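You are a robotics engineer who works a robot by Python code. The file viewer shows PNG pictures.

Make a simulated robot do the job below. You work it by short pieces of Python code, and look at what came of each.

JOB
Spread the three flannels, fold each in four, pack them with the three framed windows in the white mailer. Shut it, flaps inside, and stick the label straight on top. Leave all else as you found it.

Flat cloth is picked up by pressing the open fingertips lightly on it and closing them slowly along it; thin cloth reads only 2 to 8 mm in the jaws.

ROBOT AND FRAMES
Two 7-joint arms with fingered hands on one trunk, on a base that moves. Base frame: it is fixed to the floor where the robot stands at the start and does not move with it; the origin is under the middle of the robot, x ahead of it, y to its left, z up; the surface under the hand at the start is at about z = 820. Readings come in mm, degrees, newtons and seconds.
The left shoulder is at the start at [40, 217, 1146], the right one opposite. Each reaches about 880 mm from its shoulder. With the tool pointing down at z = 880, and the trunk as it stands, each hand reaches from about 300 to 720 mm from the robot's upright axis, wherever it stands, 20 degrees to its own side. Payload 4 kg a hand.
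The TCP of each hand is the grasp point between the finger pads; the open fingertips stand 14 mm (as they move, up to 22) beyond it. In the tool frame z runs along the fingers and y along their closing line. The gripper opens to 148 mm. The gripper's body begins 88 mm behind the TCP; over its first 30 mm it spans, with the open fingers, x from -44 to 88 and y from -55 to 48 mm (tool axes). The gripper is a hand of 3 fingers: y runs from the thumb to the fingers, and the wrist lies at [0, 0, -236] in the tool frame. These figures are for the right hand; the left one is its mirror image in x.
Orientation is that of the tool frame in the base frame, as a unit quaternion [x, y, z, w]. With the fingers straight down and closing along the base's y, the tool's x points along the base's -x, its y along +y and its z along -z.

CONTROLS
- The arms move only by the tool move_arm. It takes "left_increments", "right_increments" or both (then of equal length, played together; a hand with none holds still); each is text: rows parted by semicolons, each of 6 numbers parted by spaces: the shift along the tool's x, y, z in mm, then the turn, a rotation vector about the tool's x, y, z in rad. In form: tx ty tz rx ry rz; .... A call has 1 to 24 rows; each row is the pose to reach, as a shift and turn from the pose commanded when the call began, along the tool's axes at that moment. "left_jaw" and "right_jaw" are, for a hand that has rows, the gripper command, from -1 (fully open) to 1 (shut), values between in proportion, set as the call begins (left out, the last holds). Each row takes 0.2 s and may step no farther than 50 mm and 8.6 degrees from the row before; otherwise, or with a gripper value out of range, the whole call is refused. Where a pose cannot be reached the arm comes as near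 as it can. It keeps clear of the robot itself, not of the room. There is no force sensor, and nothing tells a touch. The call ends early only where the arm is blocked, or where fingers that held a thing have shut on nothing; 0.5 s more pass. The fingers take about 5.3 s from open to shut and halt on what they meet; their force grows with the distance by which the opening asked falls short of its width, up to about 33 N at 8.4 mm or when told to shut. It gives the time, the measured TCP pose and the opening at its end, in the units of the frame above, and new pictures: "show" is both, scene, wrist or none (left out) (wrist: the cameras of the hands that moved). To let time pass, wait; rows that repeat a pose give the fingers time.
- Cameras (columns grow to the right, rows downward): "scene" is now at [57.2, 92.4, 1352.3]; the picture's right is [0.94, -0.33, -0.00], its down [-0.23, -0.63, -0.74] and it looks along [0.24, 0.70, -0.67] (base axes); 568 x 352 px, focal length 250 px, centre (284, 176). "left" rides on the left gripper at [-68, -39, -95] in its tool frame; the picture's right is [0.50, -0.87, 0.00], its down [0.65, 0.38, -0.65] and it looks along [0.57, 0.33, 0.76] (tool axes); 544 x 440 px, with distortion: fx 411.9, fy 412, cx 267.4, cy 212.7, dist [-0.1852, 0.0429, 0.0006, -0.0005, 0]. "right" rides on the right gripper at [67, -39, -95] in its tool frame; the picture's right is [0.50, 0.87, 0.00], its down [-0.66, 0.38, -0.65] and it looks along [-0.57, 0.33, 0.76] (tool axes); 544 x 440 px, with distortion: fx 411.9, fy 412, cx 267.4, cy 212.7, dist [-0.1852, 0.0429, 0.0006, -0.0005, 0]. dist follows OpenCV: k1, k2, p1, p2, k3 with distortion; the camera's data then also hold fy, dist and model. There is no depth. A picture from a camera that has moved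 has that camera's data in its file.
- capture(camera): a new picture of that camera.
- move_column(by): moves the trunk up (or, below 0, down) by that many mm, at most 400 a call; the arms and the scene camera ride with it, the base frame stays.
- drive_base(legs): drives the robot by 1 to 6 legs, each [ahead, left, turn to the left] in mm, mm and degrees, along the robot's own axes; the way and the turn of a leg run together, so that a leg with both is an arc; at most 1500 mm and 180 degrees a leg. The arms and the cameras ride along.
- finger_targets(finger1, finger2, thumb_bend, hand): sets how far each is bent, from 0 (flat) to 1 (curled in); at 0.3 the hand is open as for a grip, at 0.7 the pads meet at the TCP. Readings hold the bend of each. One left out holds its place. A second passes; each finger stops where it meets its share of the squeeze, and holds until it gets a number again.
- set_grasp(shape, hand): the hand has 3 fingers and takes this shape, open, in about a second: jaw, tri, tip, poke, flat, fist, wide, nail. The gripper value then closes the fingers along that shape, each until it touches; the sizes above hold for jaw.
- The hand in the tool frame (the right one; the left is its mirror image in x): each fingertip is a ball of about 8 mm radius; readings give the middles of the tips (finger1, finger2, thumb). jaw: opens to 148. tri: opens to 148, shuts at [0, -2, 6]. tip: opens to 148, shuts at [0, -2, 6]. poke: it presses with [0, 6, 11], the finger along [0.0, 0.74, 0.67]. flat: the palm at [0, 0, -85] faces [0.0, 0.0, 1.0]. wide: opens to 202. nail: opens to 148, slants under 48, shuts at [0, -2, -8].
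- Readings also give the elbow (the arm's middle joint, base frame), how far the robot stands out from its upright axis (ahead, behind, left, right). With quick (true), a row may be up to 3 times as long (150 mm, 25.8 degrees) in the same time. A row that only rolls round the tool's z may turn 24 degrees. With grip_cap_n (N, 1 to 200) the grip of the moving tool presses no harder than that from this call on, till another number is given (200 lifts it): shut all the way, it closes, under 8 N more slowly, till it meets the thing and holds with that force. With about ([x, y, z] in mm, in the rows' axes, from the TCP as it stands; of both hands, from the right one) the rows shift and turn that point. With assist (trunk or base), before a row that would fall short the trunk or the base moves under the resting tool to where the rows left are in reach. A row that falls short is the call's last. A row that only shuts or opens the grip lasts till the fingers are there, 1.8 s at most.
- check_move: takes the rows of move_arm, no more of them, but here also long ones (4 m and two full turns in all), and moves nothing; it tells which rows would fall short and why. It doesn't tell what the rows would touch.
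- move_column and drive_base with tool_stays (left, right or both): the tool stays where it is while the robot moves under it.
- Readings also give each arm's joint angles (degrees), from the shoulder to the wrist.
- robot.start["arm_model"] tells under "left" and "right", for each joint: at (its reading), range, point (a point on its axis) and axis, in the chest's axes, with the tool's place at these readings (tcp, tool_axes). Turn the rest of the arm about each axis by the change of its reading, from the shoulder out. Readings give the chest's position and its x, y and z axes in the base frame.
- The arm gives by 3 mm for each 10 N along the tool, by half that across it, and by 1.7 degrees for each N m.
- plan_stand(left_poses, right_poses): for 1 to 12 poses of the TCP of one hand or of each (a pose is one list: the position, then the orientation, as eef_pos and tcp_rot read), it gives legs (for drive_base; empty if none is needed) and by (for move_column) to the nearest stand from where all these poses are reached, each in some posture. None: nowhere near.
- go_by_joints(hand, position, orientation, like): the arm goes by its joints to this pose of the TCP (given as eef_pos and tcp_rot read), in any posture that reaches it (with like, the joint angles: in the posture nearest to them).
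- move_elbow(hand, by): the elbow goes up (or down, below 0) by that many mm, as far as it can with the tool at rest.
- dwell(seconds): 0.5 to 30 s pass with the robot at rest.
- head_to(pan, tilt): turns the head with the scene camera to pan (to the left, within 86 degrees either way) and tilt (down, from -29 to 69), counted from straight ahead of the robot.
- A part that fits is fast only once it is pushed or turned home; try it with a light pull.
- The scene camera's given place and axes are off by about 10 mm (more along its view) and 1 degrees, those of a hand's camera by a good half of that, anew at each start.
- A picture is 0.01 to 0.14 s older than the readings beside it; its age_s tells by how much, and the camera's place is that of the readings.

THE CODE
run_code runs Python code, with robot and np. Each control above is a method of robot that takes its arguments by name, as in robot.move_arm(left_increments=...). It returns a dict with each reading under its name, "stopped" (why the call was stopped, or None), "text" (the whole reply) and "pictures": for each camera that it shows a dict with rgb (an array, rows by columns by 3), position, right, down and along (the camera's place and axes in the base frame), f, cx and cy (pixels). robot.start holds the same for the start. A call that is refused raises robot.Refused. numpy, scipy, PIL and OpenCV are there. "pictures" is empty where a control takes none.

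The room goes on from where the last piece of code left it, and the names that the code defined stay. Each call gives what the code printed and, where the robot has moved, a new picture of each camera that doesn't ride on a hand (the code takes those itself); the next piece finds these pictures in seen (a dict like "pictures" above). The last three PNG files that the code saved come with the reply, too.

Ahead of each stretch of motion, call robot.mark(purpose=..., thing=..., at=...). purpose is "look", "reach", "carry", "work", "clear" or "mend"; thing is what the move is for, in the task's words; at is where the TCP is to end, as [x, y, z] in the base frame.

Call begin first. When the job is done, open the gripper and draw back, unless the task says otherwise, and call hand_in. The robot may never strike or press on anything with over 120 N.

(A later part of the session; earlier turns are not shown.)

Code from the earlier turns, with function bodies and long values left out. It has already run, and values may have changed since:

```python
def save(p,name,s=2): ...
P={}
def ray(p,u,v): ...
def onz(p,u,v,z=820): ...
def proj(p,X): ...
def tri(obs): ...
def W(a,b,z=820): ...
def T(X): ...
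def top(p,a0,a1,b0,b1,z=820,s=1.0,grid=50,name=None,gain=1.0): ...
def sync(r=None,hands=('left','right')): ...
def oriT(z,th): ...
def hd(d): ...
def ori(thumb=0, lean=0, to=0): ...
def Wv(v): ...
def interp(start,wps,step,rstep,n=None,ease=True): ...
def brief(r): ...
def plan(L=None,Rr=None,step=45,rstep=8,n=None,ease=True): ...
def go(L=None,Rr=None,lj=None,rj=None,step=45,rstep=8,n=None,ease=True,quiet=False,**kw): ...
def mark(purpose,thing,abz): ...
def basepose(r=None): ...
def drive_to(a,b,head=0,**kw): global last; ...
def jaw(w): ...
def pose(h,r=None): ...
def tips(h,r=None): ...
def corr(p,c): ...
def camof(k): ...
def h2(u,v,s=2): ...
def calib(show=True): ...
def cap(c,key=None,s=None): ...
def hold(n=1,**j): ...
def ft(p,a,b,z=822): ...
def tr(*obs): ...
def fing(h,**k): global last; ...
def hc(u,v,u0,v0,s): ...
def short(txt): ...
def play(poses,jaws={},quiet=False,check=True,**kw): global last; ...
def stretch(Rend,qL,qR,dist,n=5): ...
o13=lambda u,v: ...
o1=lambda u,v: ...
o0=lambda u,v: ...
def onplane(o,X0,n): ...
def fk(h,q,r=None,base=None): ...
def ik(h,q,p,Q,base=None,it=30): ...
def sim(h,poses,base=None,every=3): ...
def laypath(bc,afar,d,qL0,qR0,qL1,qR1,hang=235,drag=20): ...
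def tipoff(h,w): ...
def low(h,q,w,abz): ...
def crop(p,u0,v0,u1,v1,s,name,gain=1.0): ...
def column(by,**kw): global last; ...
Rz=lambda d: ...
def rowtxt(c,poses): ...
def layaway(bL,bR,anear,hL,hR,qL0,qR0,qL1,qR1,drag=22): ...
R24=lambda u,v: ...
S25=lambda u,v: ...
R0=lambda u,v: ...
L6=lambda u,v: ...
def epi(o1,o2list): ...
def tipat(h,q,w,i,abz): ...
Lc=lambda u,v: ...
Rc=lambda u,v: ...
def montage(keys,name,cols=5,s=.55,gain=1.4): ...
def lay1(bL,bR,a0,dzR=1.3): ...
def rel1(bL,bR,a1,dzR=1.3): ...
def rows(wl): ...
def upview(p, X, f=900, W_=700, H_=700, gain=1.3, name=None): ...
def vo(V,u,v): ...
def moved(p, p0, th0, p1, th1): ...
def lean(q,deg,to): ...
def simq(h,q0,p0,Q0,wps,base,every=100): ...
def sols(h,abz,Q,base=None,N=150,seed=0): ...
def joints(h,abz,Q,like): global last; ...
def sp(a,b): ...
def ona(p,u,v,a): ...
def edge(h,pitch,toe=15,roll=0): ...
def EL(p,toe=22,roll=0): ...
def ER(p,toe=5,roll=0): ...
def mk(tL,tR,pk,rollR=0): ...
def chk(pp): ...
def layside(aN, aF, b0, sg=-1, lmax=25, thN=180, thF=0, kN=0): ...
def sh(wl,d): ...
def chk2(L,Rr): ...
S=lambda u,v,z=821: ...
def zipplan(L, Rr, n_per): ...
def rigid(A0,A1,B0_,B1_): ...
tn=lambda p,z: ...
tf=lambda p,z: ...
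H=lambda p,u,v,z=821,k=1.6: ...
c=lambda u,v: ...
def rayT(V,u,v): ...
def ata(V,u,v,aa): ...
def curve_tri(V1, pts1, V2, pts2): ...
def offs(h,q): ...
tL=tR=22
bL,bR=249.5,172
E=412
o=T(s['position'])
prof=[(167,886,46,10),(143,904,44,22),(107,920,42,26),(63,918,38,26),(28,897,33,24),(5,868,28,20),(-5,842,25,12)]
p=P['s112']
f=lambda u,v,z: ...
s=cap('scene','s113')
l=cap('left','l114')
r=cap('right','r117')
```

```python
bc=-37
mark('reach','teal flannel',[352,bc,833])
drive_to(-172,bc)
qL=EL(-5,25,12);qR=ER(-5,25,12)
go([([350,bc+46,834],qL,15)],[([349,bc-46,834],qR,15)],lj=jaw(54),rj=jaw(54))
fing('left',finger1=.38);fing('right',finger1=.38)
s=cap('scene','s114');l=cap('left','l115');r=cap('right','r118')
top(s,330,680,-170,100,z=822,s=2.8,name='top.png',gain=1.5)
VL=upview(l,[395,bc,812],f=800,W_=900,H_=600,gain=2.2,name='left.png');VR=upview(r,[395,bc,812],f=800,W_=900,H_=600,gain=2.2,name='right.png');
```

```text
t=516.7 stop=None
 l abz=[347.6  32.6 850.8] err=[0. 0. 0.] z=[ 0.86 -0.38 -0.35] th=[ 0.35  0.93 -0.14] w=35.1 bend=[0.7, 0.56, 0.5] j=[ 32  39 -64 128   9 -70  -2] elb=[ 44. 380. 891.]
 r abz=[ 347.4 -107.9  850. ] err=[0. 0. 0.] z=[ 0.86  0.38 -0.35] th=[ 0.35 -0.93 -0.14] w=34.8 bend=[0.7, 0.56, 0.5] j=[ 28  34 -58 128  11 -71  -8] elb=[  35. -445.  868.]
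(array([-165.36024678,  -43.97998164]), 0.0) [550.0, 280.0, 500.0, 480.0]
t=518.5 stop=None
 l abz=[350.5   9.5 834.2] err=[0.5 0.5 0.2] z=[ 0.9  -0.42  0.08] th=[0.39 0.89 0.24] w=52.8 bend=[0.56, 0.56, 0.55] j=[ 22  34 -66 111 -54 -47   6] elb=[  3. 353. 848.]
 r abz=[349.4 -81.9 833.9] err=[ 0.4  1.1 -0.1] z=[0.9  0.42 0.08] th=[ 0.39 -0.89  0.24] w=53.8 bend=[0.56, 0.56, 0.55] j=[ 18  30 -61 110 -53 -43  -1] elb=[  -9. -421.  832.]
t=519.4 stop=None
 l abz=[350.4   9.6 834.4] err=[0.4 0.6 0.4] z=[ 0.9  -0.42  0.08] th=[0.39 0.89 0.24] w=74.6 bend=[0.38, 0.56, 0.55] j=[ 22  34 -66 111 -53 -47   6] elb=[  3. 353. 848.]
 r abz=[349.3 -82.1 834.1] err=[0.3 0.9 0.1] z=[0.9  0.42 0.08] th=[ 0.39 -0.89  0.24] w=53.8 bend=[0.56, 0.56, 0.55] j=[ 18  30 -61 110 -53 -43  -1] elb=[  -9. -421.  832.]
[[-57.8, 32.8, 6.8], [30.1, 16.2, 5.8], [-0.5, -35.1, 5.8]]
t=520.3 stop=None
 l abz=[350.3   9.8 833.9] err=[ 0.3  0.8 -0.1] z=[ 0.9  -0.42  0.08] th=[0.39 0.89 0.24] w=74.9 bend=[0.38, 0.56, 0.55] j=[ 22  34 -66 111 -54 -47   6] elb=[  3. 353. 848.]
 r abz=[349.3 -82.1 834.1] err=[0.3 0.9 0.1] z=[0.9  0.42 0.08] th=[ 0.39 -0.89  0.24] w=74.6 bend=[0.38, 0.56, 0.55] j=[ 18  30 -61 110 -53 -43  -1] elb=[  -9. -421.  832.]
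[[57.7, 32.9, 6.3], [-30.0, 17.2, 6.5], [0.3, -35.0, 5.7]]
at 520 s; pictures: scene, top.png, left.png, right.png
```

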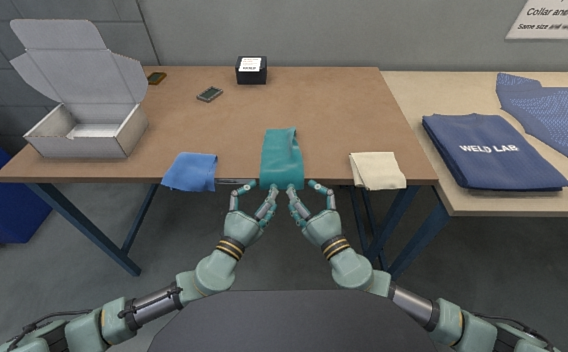

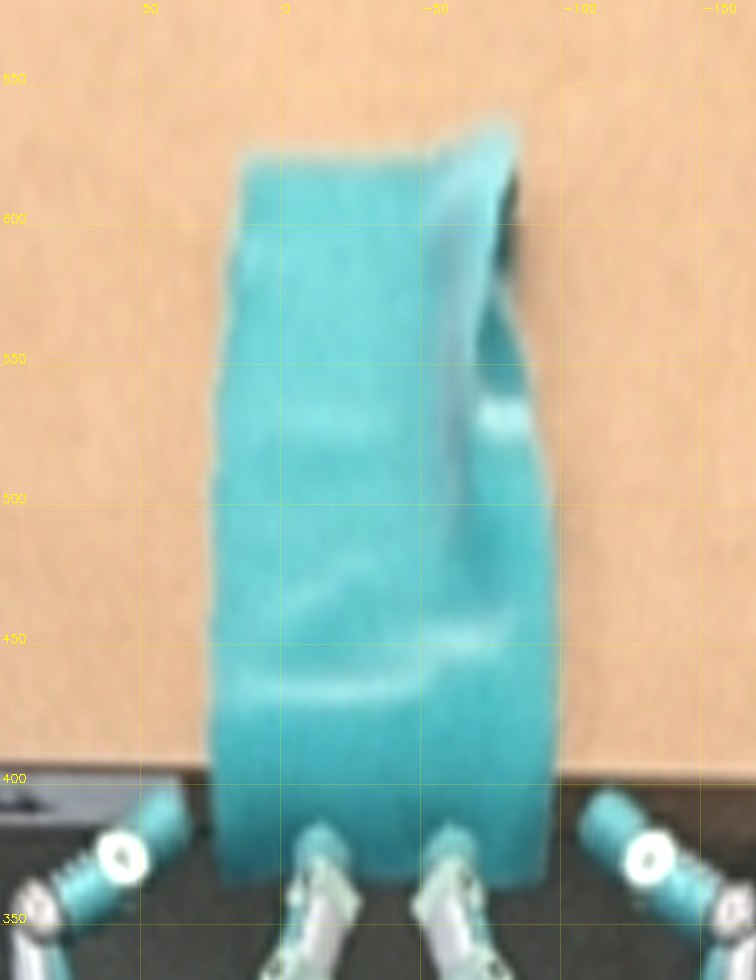

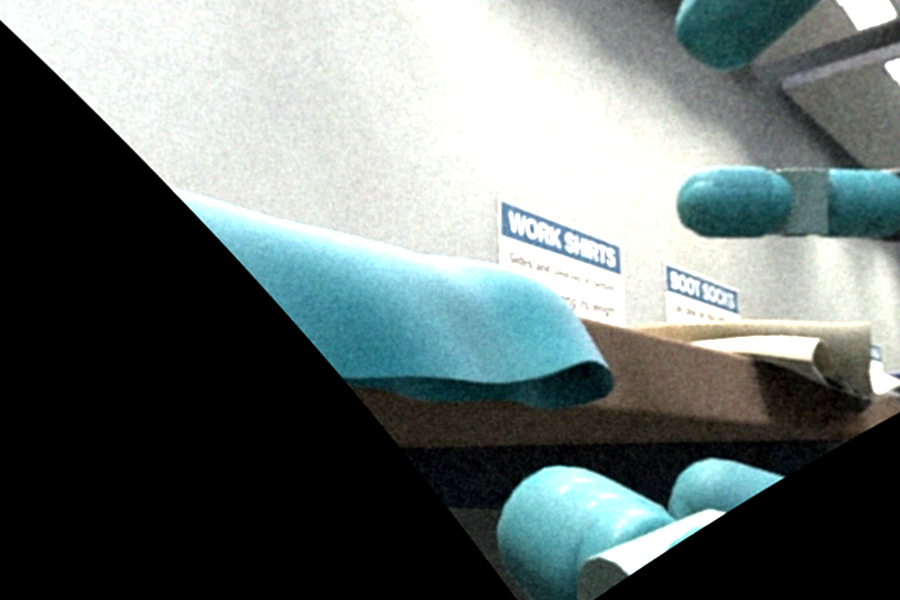

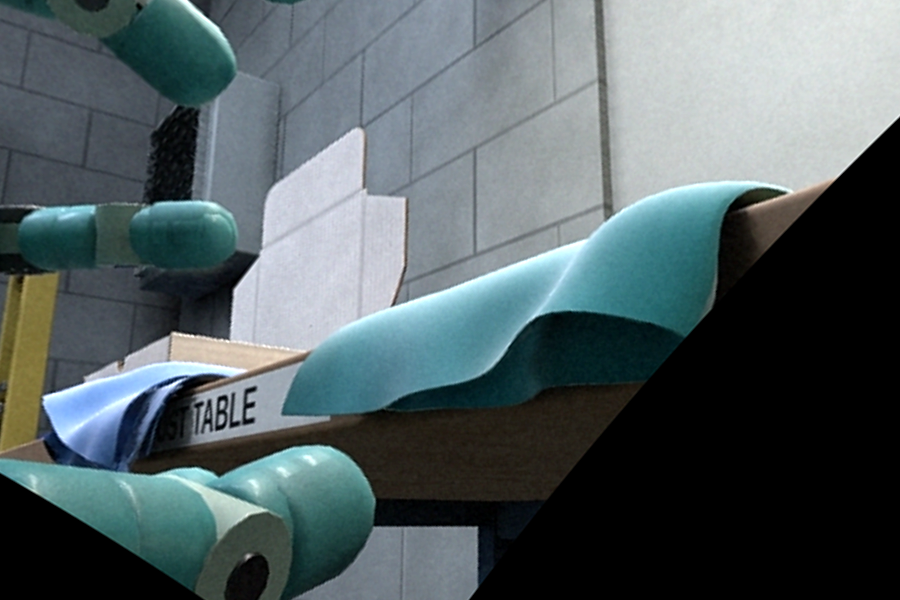

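```python
print('bottom'); curve_tri(VR,[(390,408),(450,411),(500,407),(540,390),(600,384),(635,382)],VL,[(352,388),(420,398),(480,402),(545,409),(590,402),(612,383)])
print('top'); curve_tri(VR,[(400,398),(460,380),(500,358),(540,316),(600,313),(680,335)],VL,[(348,379),(420,377),(490,383),(550,372),(590,361),(612,380)])
for n,V,u,v in (('R left corner',VR,283,414),('R bot',VR,450,411),('R bot',VR,540,390),('R bot',VR,620,383),('L bot',VL,360,390),('L bot',VL,420,398),('L bot',VL,480,402),('L bot',VL,545,409),('face',VR,820,185),('faceL',VL,620,332)):
    print(n,ata(V,u,v,(385,392,399,406)))
for h in ('left','right'): print([T(t).round() for t in tips(h)])
```

```text
bottom
(390, 408) 0.9 [396. -13. 792.]
(450, 411) 2.9 [399. -32. 789.]
(500, 407) 3.0 [406. -40. 790.]
(540, 390) 0.1 [421. -37. 795.]
(600, 384) 0.0 [431. -46. 797.]
(635, 382) 0.3 [437. -51. 797.]
top
(400, 398) 0.4 [399. -14. 794.]
(460, 380) 0.0 [403. -31. 796.]
(500, 358) 0.0 [394. -53. 797.]
(540, 316) 0.0 [382. -76. 799.]
(600, 313) 0.0 [396. -77. 801.]
(680, 335) 0.0 [415. -79. 800.]
R left corner [array([385.,  17., 792.]), array([392.,  31., 794.]), array([399.,  44., 796.]), array([406.,  58., 798.])]
R bot [array([385., -49., 787.]), array([392., -41., 788.]), array([399., -32., 789.]), array([406., -23., 791.])]
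R bot [array([385., -73., 788.]), array([392., -66., 789.]), array([399., -59., 791.]), array([406., -52., 792.])]
R bot [array([385., -89., 787.]), array([392., -84., 788.]), array([399., -78., 790.]), array([406., -72., 791.])]
L bot [array([385.,  -4., 791.]), array([392., -10., 792.]), array([399., -17., 793.]), array([406., -23., 794.])]
L bot [array([385., -18., 791.]), array([392., -25., 791.]), array([399., -33., 792.]), array([406., -40., 793.])]
L bot [array([385., -34., 791.]), array([392., -43., 792.]), array([399., -51., 792.]), array([406., -60., 793.])]
L bot [array([385., -55., 791.]), array([392., -66., 791.]), array([399., -76., 792.]), array([406., -86., 793.])]
face [array([ 385., -122.,  807.]), array([ 392., -119.,  810.]), array([ 399., -115.,  813.]), array([ 406., -112.,  816.])]
faceL [array([385., -88., 810.]), array([ 392., -101.,  813.]), array([ 399., -113.,  815.]), array([ 406., -126.,  817.])]
[array([353., -11., 770.]), array([344., -13., 860.]), array([369.,  39., 842.])]
[array([352., -61., 771.]), array([343., -58., 859.]), array([ 368., -111.,  843.])]
at 520 s; pictures: none, as the robot has not moved
```

```python
mark('reach','teal flannel',[396,8,836])
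pr=[(385,24,834),(404,24,834),(402,24,843),(395.5,24,848),(395,24,853)]
play(zipplan([(list(w),qL) for w in pr],[([349,-88,834],qR)]*5,[2,2,1,1,1]))
fing('left',finger1=.56)
l=cap('left','l116');r=cap('right','r119')
crop(l,0,0,544,440,1.6,'left.png',2);VR=upview(r,[395,bc,812],f=800,W_=900,H_=600,gain=2.2,name='right.png')
print([T(t).round() for t in tips('left')])
```

```text
t=522.2 stop=None
 l abz=[394.6  24.3 853.2] err=[-0.4  0.3  0.2] z=[ 0.9  -0.42  0.08] th=[0.39 0.89 0.24] w=74.9 bend=[0.38, 0.56, 0.55] j=[ 28  35 -65 108 -49 -43   6] elb=[ 31. 359. 867.]
 r abz=[349.3 -87.1 834.1] err=[0.3 0.9 0.1] z=[0.9  0.42 0.08] th=[ 0.39 -0.89  0.24] w=74.9 bend=[0.38, 0.56, 0.55] j=[ 18  31 -61 111 -53 -43   0] elb=[ -11. -425.  833.]
t=523.1 stop=None
 l abz=[395.   24.9 852.8] err=[ 0.   0.9 -0.2] z=[ 0.9  -0.42  0.08] th=[0.39 0.89 0.24] w=45.8 bend=[0.55, 0.56, 0.55] j=[ 28  35 -65 107 -50 -43   6] elb=[ 31. 359. 867.]
 r abz=[349.2 -87.1 834.3] err=[0.2 0.9 0.3] z=[0.9  0.42 0.08] th=[ 0.39 -0.89  0.24] w=74.9 bend=[0.38, 0.56, 0.55] j=[ 18  31 -61 111 -53 -43   0] elb=[ -11. -425.  833.]
[[-30.3, 17.0, 7.6], [30.1, 16.2, 5.8], [-0.5, -35.1, 5.8]]
[array([400.,  12., 820.]), array([389.,   2., 879.]), array([414.,  54., 861.])]
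at 523 s; pictures: scene, left.png, right.png
```

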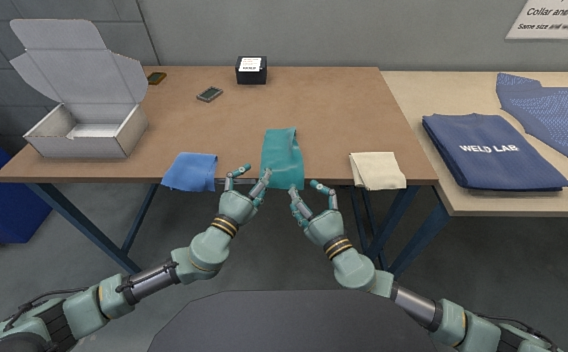

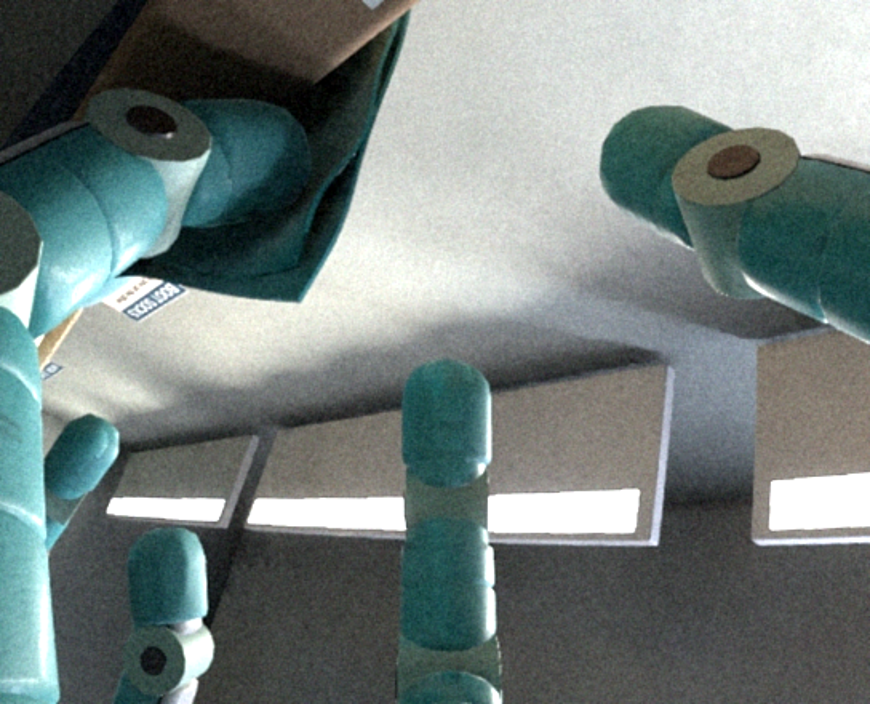

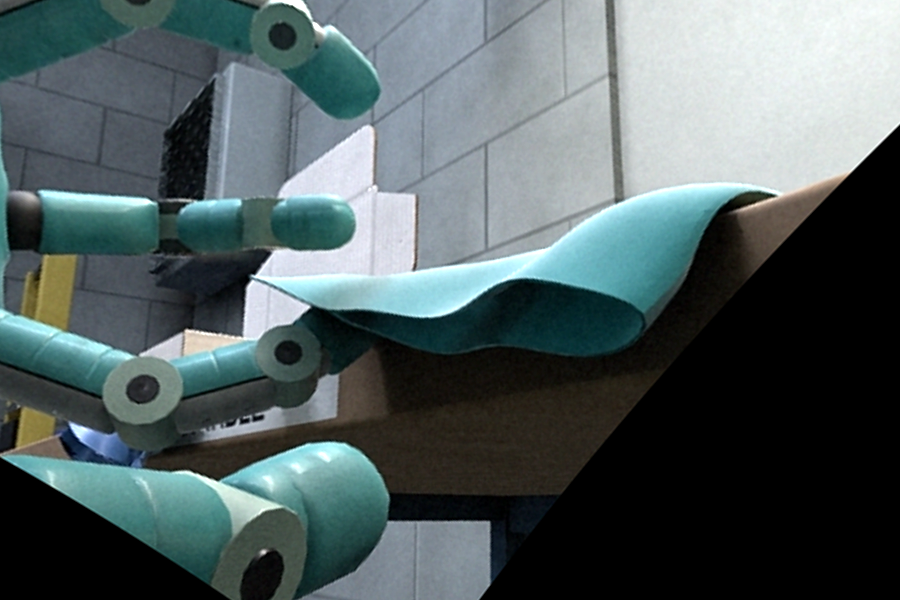

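```python
prR=[(378,-82,836),(394,-82,838),(394,-81,849)]
prL=[(395,14,852),(395,7,850),(395,7,849)]
play(zipplan([(list(w),qL) for w in prL],[(list(w),qR) for w in prR],[2,2,2]))
fing('right',finger1=.56)
l=cap('left','l117');r=cap('right','r120')
crop(l,0,0,544,440,1.6,'left.png',2);crop(r,0,0,544,440,1.6,'right.png',2)
for h in ('left','right'):print([T(t).round() for t in tips(h)])
```

```text
t=524.8 stop=None
 l abz=[395.    8.1 849.1] err=[0.  1.1 0.1] z=[ 0.9  -0.42  0.08] th=[0.39 0.89 0.24] w=45.5 bend=[0.56, 0.56, 0.55] j=[ 28  32 -65 106 -49 -44   5] elb=[ 35. 345. 859.]
 r abz=[394.  -79.8 848.7] err=[ 0.   1.2 -0.3] z=[0.9  0.42 0.08] th=[ 0.39 -0.89  0.24] w=74.9 bend=[0.38, 0.56, 0.55] j=[ 25  29 -61 106 -48 -41  -2] elb=[  26. -413.  843.]
t=525.7 stop=None
 l abz=[395.    8.1 849.1] err=[0.  1.1 0.1] z=[ 0.9  -0.42  0.08] th=[0.39 0.89 0.24] w=45.5 bend=[0.56, 0.56, 0.55] j=[ 28  32 -65 106 -49 -44   5] elb=[ 35. 345. 859.]
 r abz=[394.  -79.9 848.7] err=[-0.   1.1 -0.3] z=[0.9  0.42 0.08] th=[ 0.39 -0.89  0.24] w=45.5 bend=[0.56, 0.56, 0.55] j=[ 25  29 -61 106 -48 -41  -2] elb=[  26. -413.  843.]
[[30.2, 16.9, 6.2], [-30.0, 17.2, 6.5], [0.3, -35.0, 5.7]]
[array([400.,  -5., 816.]), array([389., -14., 875.]), array([414.,  37., 858.])]
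[array([398., -68., 816.]), array([388., -56., 874.]), array([ 413., -109.,  857.])]
at 526 s; pictures: scene, left.png, right.png
```

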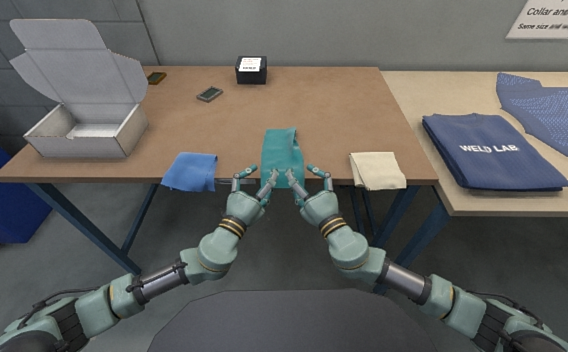

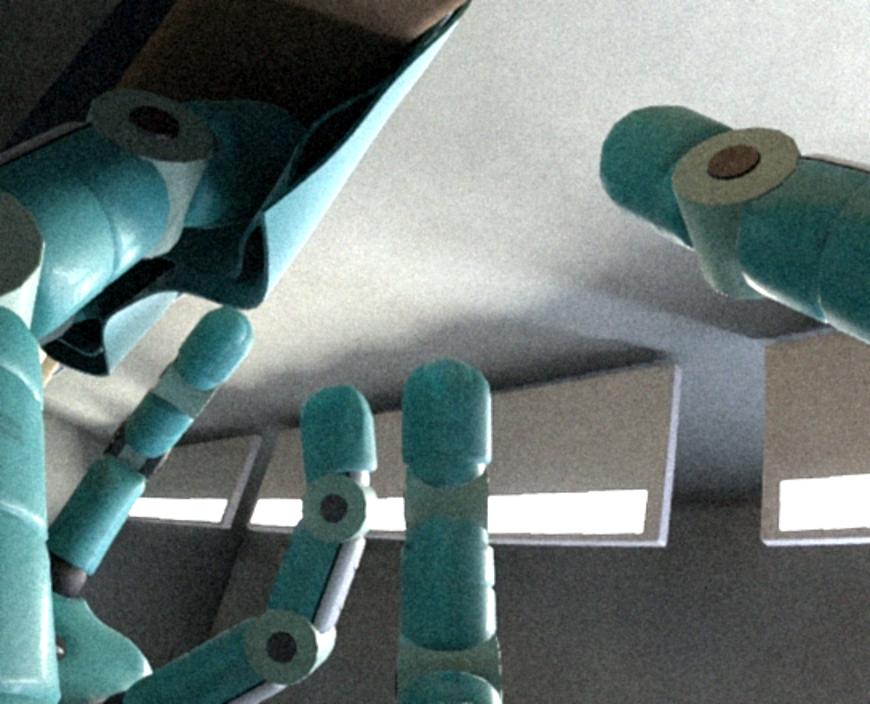

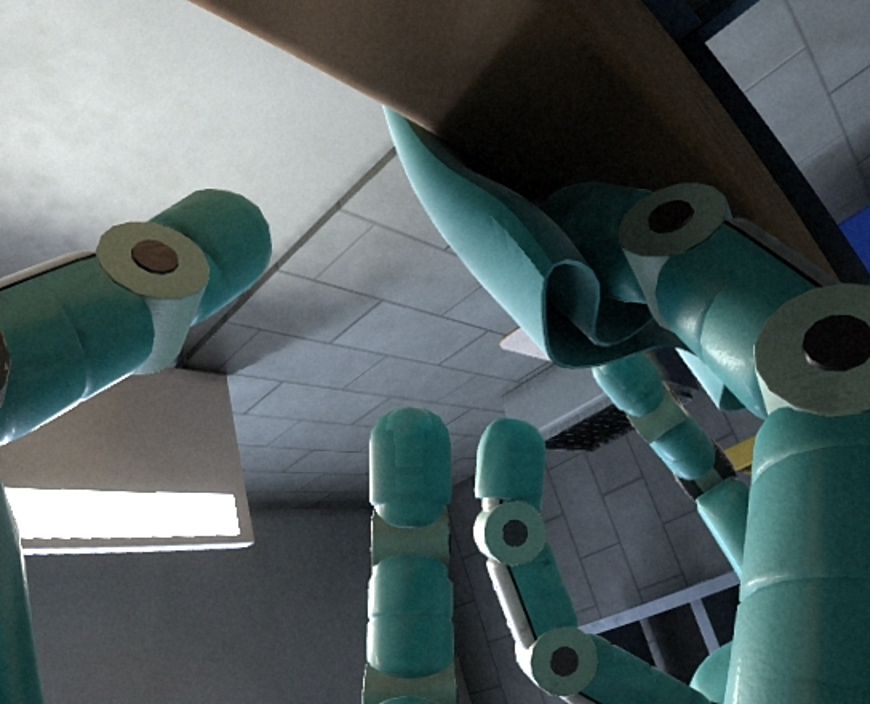

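```python
fing('right',finger1=.76,finger2=.76,thumb_bend=.5);fing('left',finger1=.76,finger2=.76,thumb_bend=.5)
l=cap('left','l118');r=cap('right','r121');s=cap('scene','s115')
crop(l,0,0,544,440,1.6,'left.png',2);crop(r,0,0,544,440,1.6,'right.png',2);crop(s,235,120,330,205,10,'scene.png',1.3);
```

```text
t=526.8 stop=None
 l abz=[395.    8.1 849.1] err=[0.  1.1 0.1] z=[ 0.9  -0.42  0.08] th=[0.39 0.89 0.24] w=45.5 bend=[0.56, 0.56, 0.55] j=[ 28  32 -65 106 -49 -44   5] elb=[ 35. 345. 860.]
 r abz=[393.9 -79.8 848.7] err=[-0.1  1.2 -0.3] z=[0.9  0.42 0.08] th=[ 0.39 -0.89  0.24] w=31.5 bend=[0.71, 0.71, 0.5] j=[ 25  29 -61 106 -48 -41  -2] elb=[  26. -413.  843.]
[[8.0, 1.1, 2.2], [-8.0, 0.0, 2.2], [-0.4, -45.6, 5.9]]
t=527.9 stop=None
 l abz=[394.9   7.6 849.1] err=[-0.1  0.6  0.1] z=[ 0.9  -0.42  0.08] th=[0.39 0.89 0.24] w=32.5 bend=[0.71, 0.71, 0.5] j=[ 28  32 -65 106 -49 -44   5] elb=[ 34. 344. 859.]
 r abz=[393.8 -79.4 848.7] err=[-0.2  1.6 -0.3] z=[0.9  0.42 0.08] th=[ 0.39 -0.89  0.24] w=31.2 bend=[0.71, 0.71, 0.5] j=[ 25  29 -61 106 -48 -41  -2] elb=[  26. -413.  843.]
[[-7.2, 2.1, 2.5], [8.1, 1.4, 3.0], [0.2, -45.3, 5.5]]
at 528 s; pictures: scene, left.png, right.png, scene.png
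```

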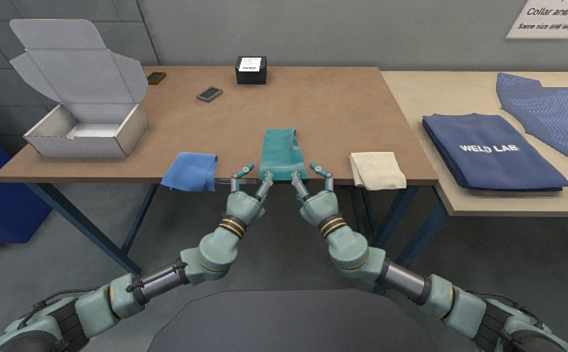

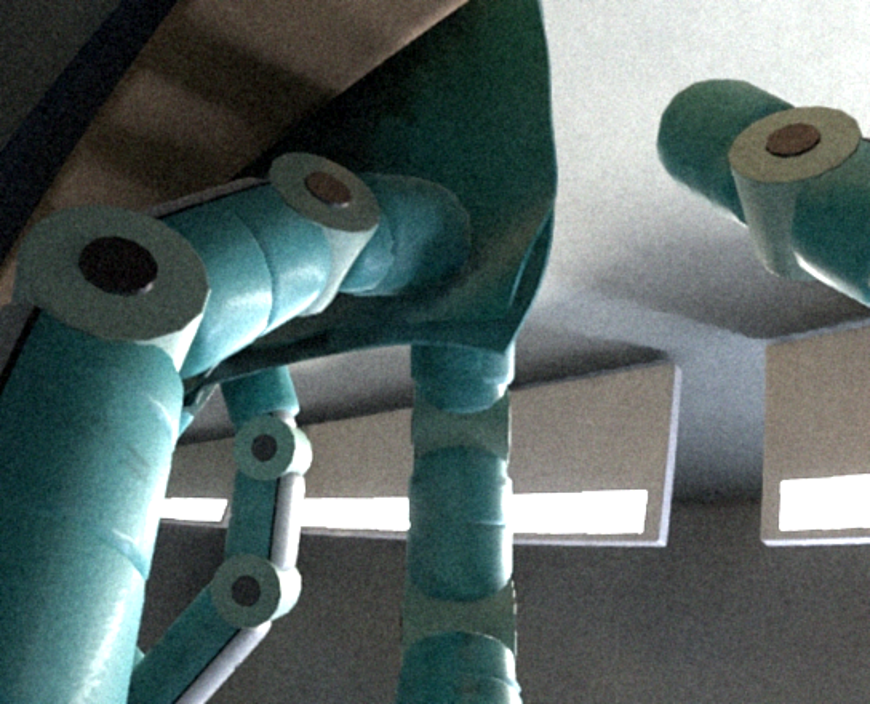

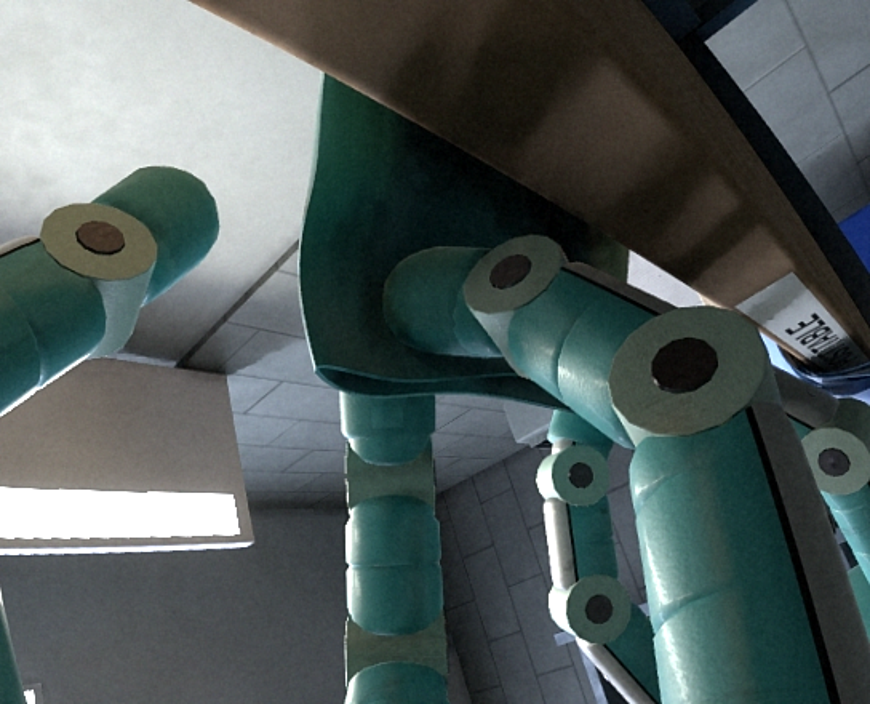

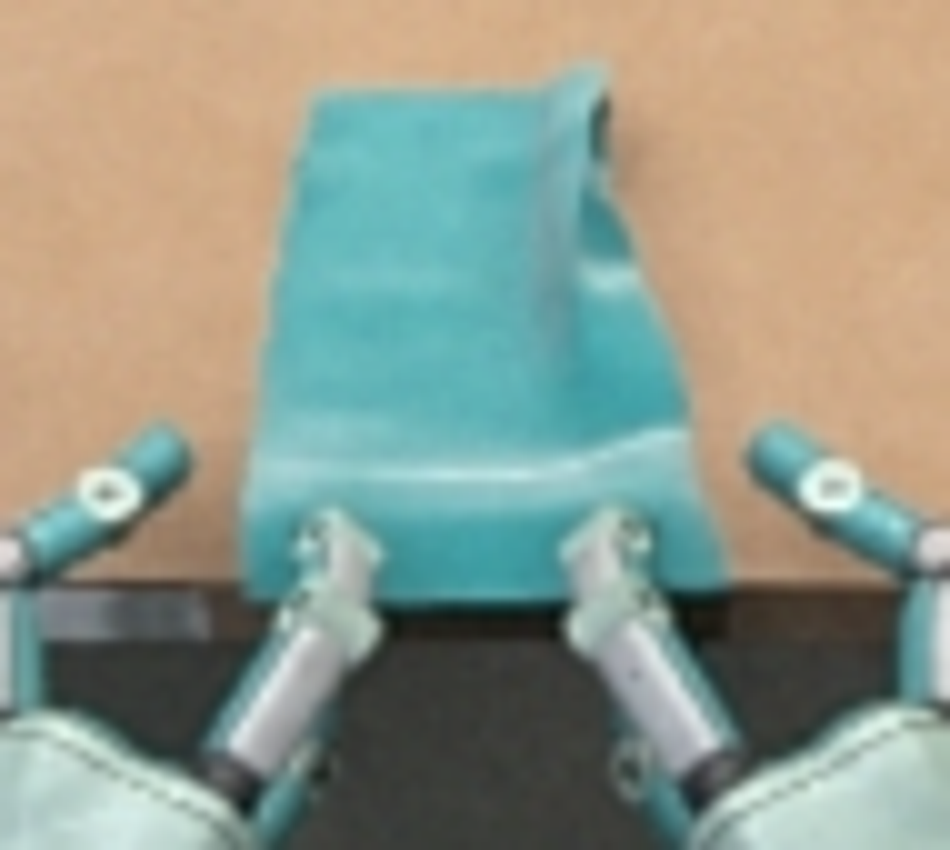

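```python
bL,bR=7,-80.5;E=407
mark('work','teal flannel',[372,-37,1074])
go([([399,bL,900],EL(10,24,7),25),([400,bL,970],EL(22,23,2),35),([392,bL,1040],EL(30,tL),35),([375,bL,1074],EL(31,tL),22)],
   [([398,bR,900],ER(10,24,7),25),([399,bR,970],ER(22,23,2),35),([391,bR,1040],ER(30,tR),35),([373,bR,1074],ER(31,tR),22)])
s=cap('scene','s116');crop(s,230,90,340,210,8,'scene.png',1.3);l=cap('left','l119',1.3);r=cap('right','r122',1.3)
```

```text
t=530.3 stop=None
 l abz=[ 374.8    8.1 1073.8] err=[-0.2  1.1 -0.2] z=[ 0.8  -0.37 -0.48] th=[ 0.32  0.93 -0.19] w=32.0 bend=[0.72, 0.71, 0.5] j=[  71   30  -54  133   73 -111   15] elb=[ 187.  337. 1048.]
 r abz=[ 373.3  -79.3 1074. ] err=[0.3 1.2 0. ] z=[ 0.8   0.37 -0.48] th=[ 0.32 -0.93 -0.19] w=32.0 bend=[0.71, 0.71, 0.5] j=[  66   24  -48  132   75 -120   14] elb=[ 194. -389. 1019.]
at 532 s; pictures: scene, scene.png, left.png, right.png
```

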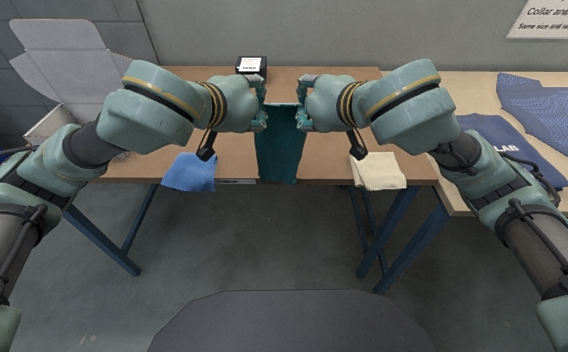

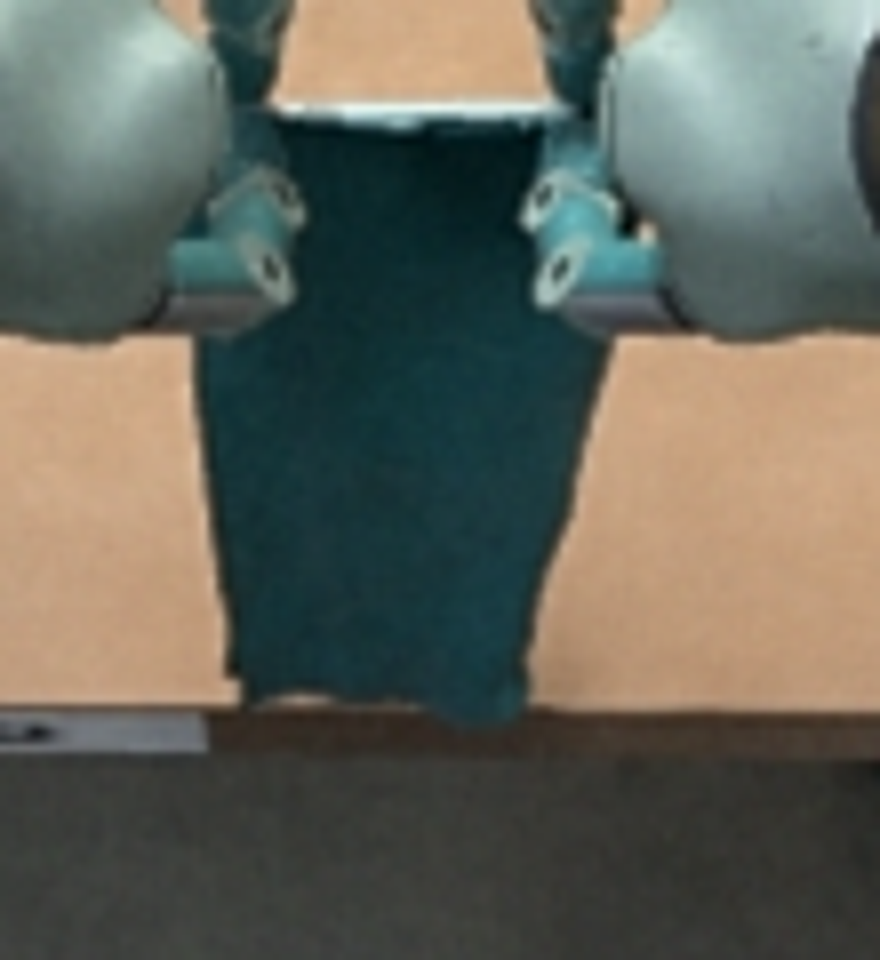

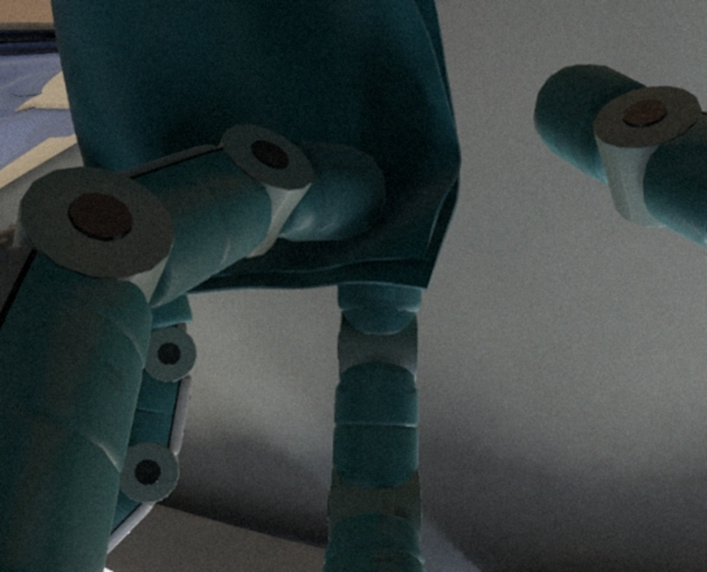

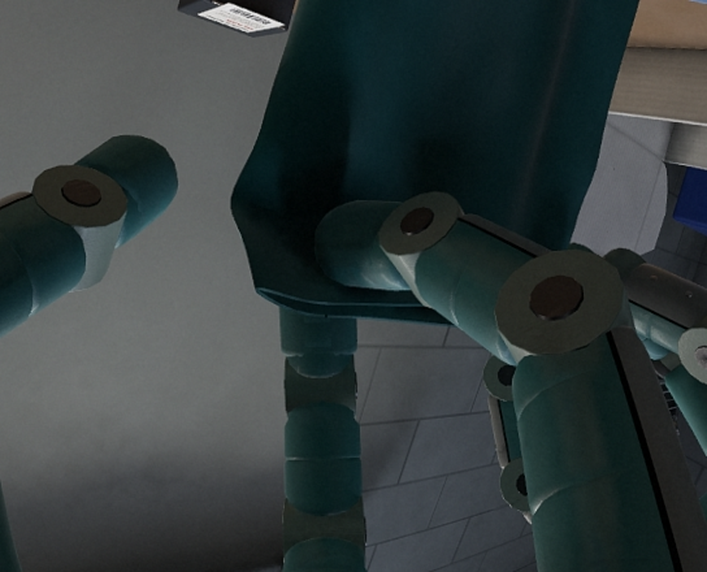

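```python
prof=[(-40,1060,31,14),(-38,1034,32,20),(-7,1028,34,18),(43,1018,38,26),(93,976,42,28),(126,932,44,24),(139,910,44,15)]
mark('work','teal flannel',[E+139,-37,910])
go([([E+1+a,bL,z],EL(p,tL),v) for a,z,p,v in prof],[([E-1+a,bR,z],ER(p,tR),v) for a,z,p,v in prof])
s=cap('scene','s117');crop(s,238,110,328,205,9,'scene.png',1.5);top(s,330,600,-150,70,z=822,s=3.5,name='top.png',gain=1.5);
```

```text
t=535.0 stop=None
 l abz=[547.6   7.3 909.9] err=[ 0.6  0.3 -0.1] z=[ 0.67 -0.37 -0.64] th=[ 0.27  0.93 -0.26] w=31.7 bend=[0.72, 0.71, 0.5] j=[ 62  21 -55  83  62 -72 -29] elb=[189. 281. 992.]
 r abz=[545.6 -79.8 909.8] err=[ 0.6  0.7 -0.2] z=[ 0.67  0.37 -0.64] th=[ 0.27 -0.93 -0.26] w=31.7 bend=[0.71, 0.71, 0.5] j=[ 58  16 -48  83  60 -78 -30] elb=[ 187. -343.  970.]
at 535 s; pictures: scene, scene.png, top.png
```

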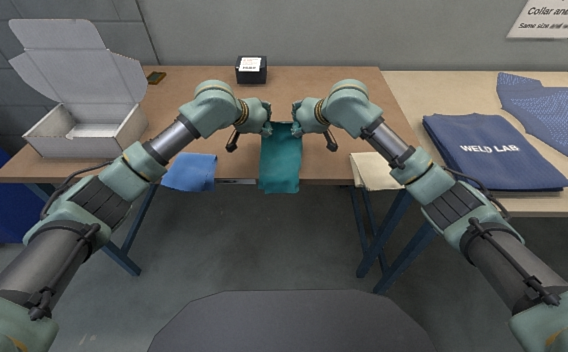

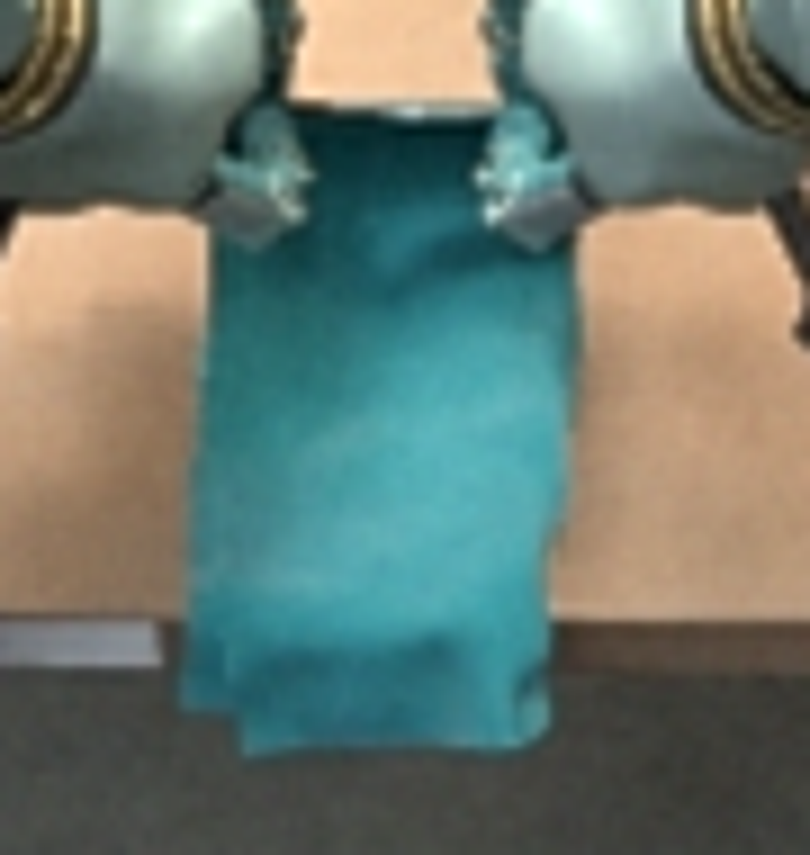

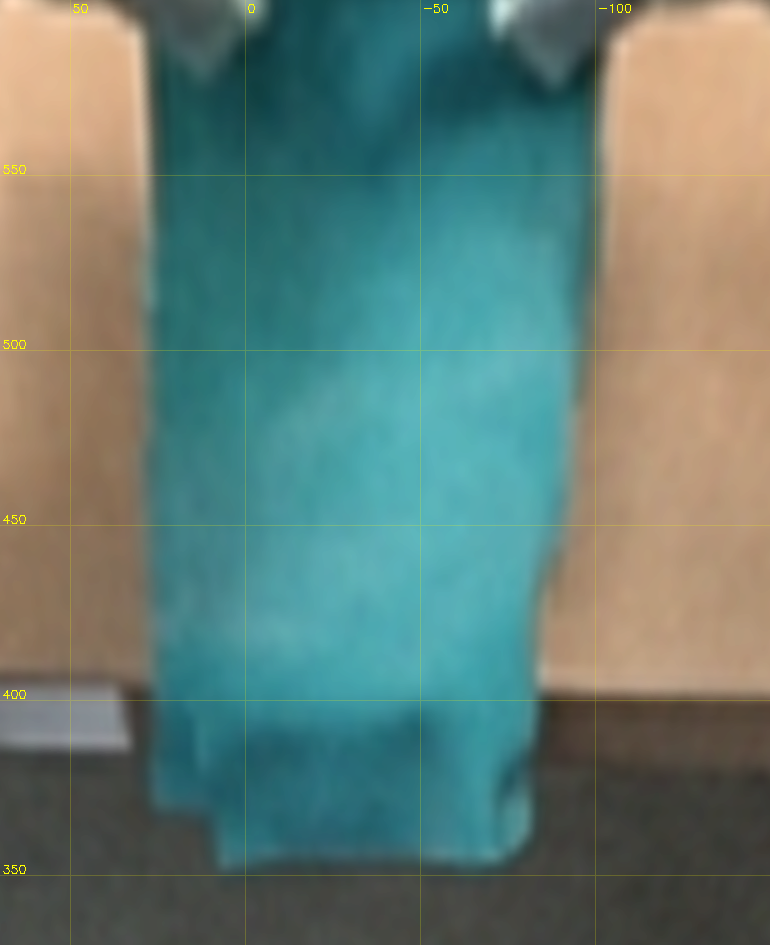

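```python
prof=[(106,930,42,20),(56,927,37,26),(19,904,32,24),(-5,871,27,20),(-13,842,23,12)]
mark('work','teal flannel',[E-13,-35,842])
go([([E+1+a,bL+2,z],EL(p,tL),v) for a,z,p,v in prof],[([E-1+a,bR+2,z],ER(p,tR),v) for a,z,p,v in prof])
s=cap('scene','s118');crop(s,238,130,328,205,10,'scene.png',1.4);l=cap('left','l120');r=cap('right','r123')
crop(l,0,0,544,440,1.5,'left.png',1.8);crop(r,0,0,544,440,1.5,'right.png',1.8)
p=s;f=lambda u,v,z: T(onz(p,238+u/10-.45,130+v/10-.45,z)).round(1)
```

```text
t=537.9 stop=None
 l abz=[394.4   9.4 842. ] err=[-0.6  0.4  0. ] z=[ 0.85 -0.37 -0.36] th=[ 0.34  0.93 -0.15] w=31.7 bend=[0.72, 0.71, 0.5] j=[ 32  31 -57 118  14 -66 -12] elb=[ 61. 338. 872.]
 r abz=[393.  -77.3 841.7] err=[ 0.   1.2 -0.3] z=[ 0.85  0.37 -0.36] th=[ 0.35 -0.93 -0.14] w=31.7 bend=[0.71, 0.71, 0.5] j=[ 29  26 -52 118  14 -68 -18] elb=[  52. -396.  850.]
at 538 s; pictures: scene, scene.png, left.png, right.png
```

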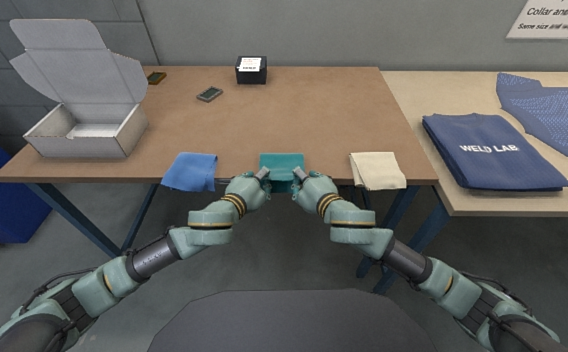

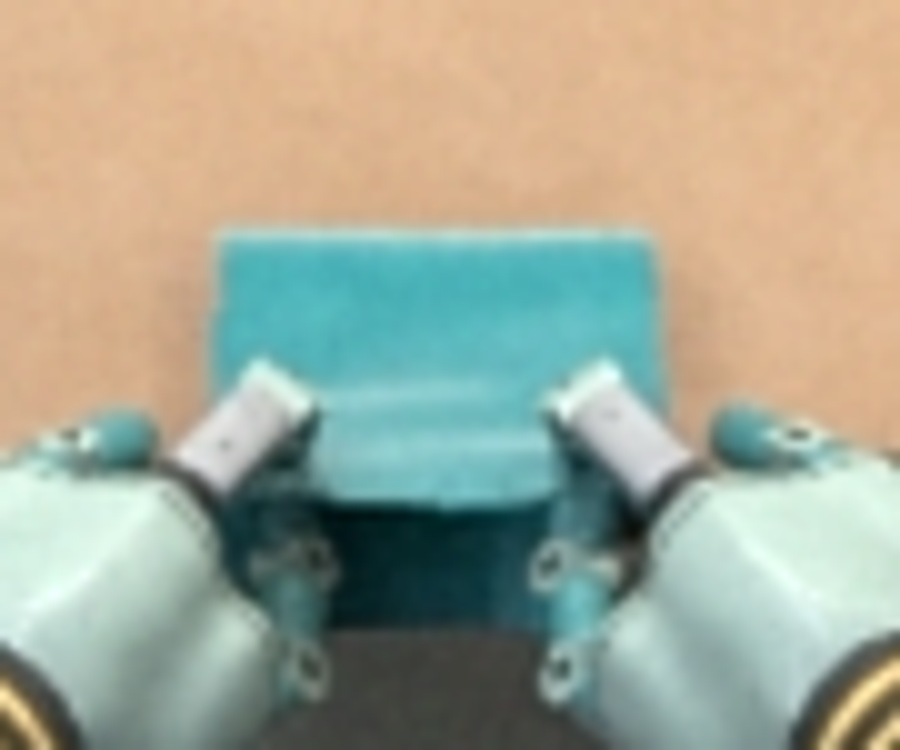

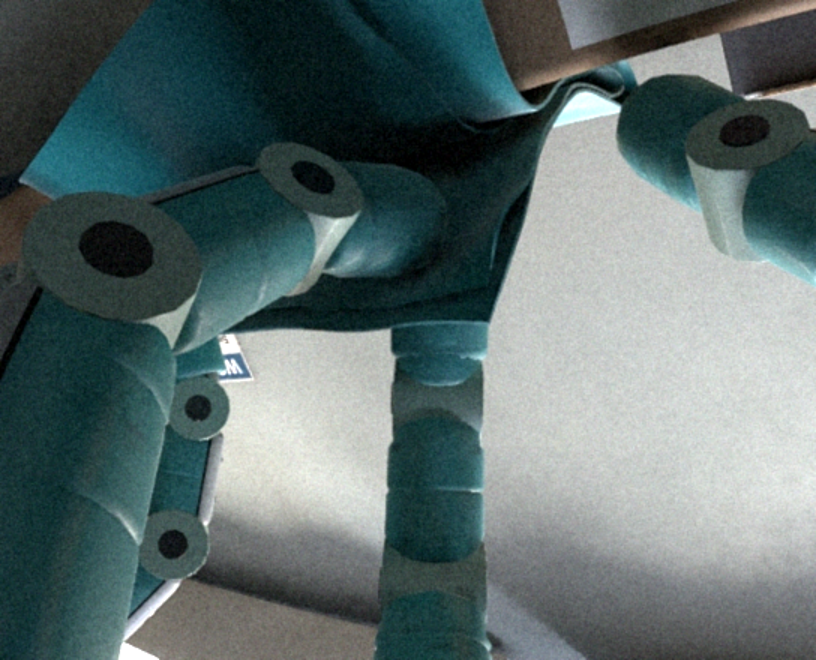

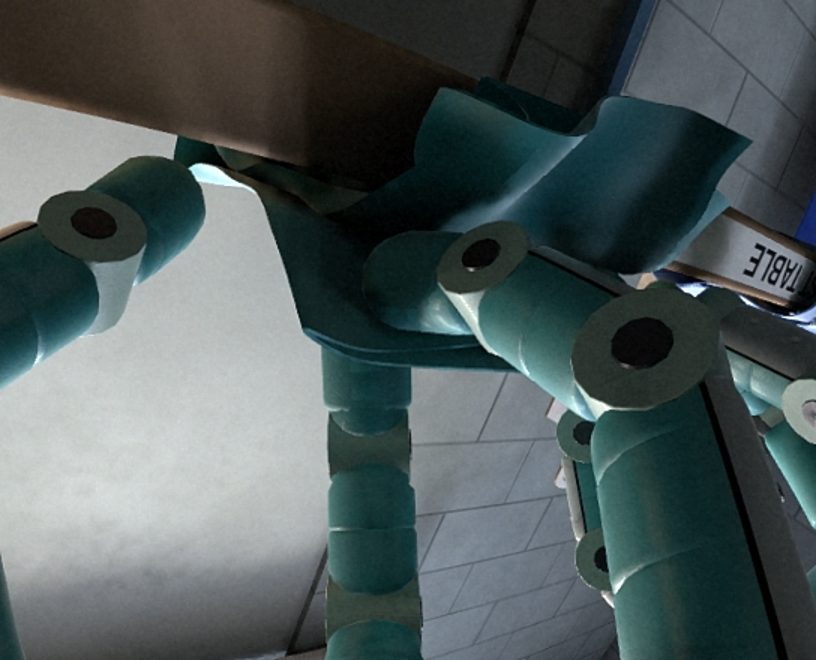

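```python
mark('clear','teal flannel',[350,-35,836])
fing('right',finger1=.70,finger2=.56)
fing('left',finger1=.70,finger2=.56)
go([([383,bL+7,841],EL(22,tL),10),([364,bL+12,841],EL(18,tL),14),([345,bL+12,836],qL,20)],
   [([382,bR-3,841],ER(22,tR),10),([363,bR-8,841],ER(18,tR),14),([344,bR-8,836],qR,20)])
fing('left',finger1=.34,thumb_bend=.55);fing('right',finger1=.34,thumb_bend=.55)
s=cap('scene','s119');l=cap('left','l121');r=cap('right','r124')
top(s,330,560,-150,80,z=822,s=3.5,name='top.png',gain=1.5)
VL=upview(l,[395,bc,812],f=800,W_=900,H_=600,gain=2.2,name='left.png');VR=upview(r,[395,bc,812],f=800,W_=900,H_=600,gain=2.2,name='right.png');
```

```text
t=538.8 stop=None
 l abz=[394.6   9.6 842.3] err=[-0.4  0.6  0.3] z=[ 0.85 -0.37 -0.36] th=[ 0.34  0.93 -0.15] w=31.2 bend=[0.72, 0.71, 0.5] j=[ 32  31 -57 118  14 -66 -12] elb=[ 61. 338. 872.]
 r abz=[393.  -77.3 841.8] err=[-0.   1.2 -0.2] z=[ 0.85  0.37 -0.36] th=[ 0.34 -0.93 -0.14] w=34.6 bend=[0.7, 0.57, 0.5] j=[ 29  26 -52 118  14 -68 -18] elb=[  52. -396.  850.]
[[7.1, 4.0, 5.7], [-28.0, 16.4, 5.7], [-0.4, -45.6, 5.9]]
t=539.7 stop=None
 l abz=[394.6   9.6 842.3] err=[-0.4  0.6  0.3] z=[ 0.85 -0.37 -0.36] th=[ 0.34  0.93 -0.15] w=35.1 bend=[0.7, 0.57, 0.5] j=[ 32  31 -57 118  14 -66 -12] elb=[ 61. 338. 872.]
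 r abz=[393.  -77.3 841.8] err=[-0.   1.2 -0.2] z=[ 0.85  0.37 -0.36] th=[ 0.34 -0.93 -0.14] w=34.6 bend=[0.7, 0.56, 0.5] j=[ 29  26 -52 118  14 -68 -18] elb=[  52. -396.  850.]
[[-7.1, 3.3, 6.4], [27.6, 15.4, 5.8], [0.2, -45.3, 5.5]]
t=541.7 stop=None
 l abz=[344.7  20.1 835.6] err=[-0.3  1.1 -0.4] z=[ 0.9  -0.42  0.08] th=[0.4  0.89 0.24] w=35.1 bend=[0.7, 0.56, 0.5] j=[ 14  32 -55 112 -55 -38  -2] elb=[-31. 347. 832.]
 r abz=[344.3 -87.7 835.8] err=[ 0.3  0.8 -0.2] z=[0.9  0.42 0.08] th=[ 0.39 -0.89  0.25] w=34.6 bend=[0.7, 0.56, 0.5] j=[ 11  27 -51 112 -53 -34 -11] elb=[ -43. -407.  815.]
t=543.1 stop=None
 l abz=[344.7  19.6 836. ] err=[-0.3  0.6  0. ] z=[ 0.9  -0.42  0.08] th=[0.39 0.89 0.24] w=78.3 bend=[0.36, 0.56, 0.55] j=[ 14  32 -55 112 -54 -38  -2] elb=[-32. 346. 832.]
 r abz=[344.2 -87.7 836.1] err=[0.2 0.8 0.1] z=[0.9  0.42 0.08] th=[ 0.39 -0.89  0.25] w=34.6 bend=[0.7, 0.56, 0.5] j=[ 11  27 -51 112 -53 -34 -11] elb=[ -43. -407.  814.]
[[-61.5, 35.5, 8.1], [28.9, 16.9, 6.1], [-0.4, -35.7, 5.7]]
t=544.3 stop=None
 l abz=[344.7  19.7 835.9] err=[-0.3  0.7 -0.1] z=[ 0.9  -0.42  0.08] th=[0.39 0.89 0.24] w=82.2 bend=[0.34, 0.56, 0.55] j=[ 14  32 -55 112 -54 -38  -2] elb=[-32. 346. 832.]
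 r abz=[344.3 -87.7 836. ] err=[0.3 0.8 0. ] z=[0.9  0.42 0.08] th=[ 0.39 -0.89  0.25] w=77.5 bend=[0.37, 0.56, 0.55] j=[ 11  27 -51 112 -53 -34 -11] elb=[ -43. -407.  815.]
[[60.0, 34.3, 7.5], [-28.7, 17.0, 5.9], [0.6, -35.8, 5.6]]
at 544 s; pictures: scene, top.png, left.png, right.png
```

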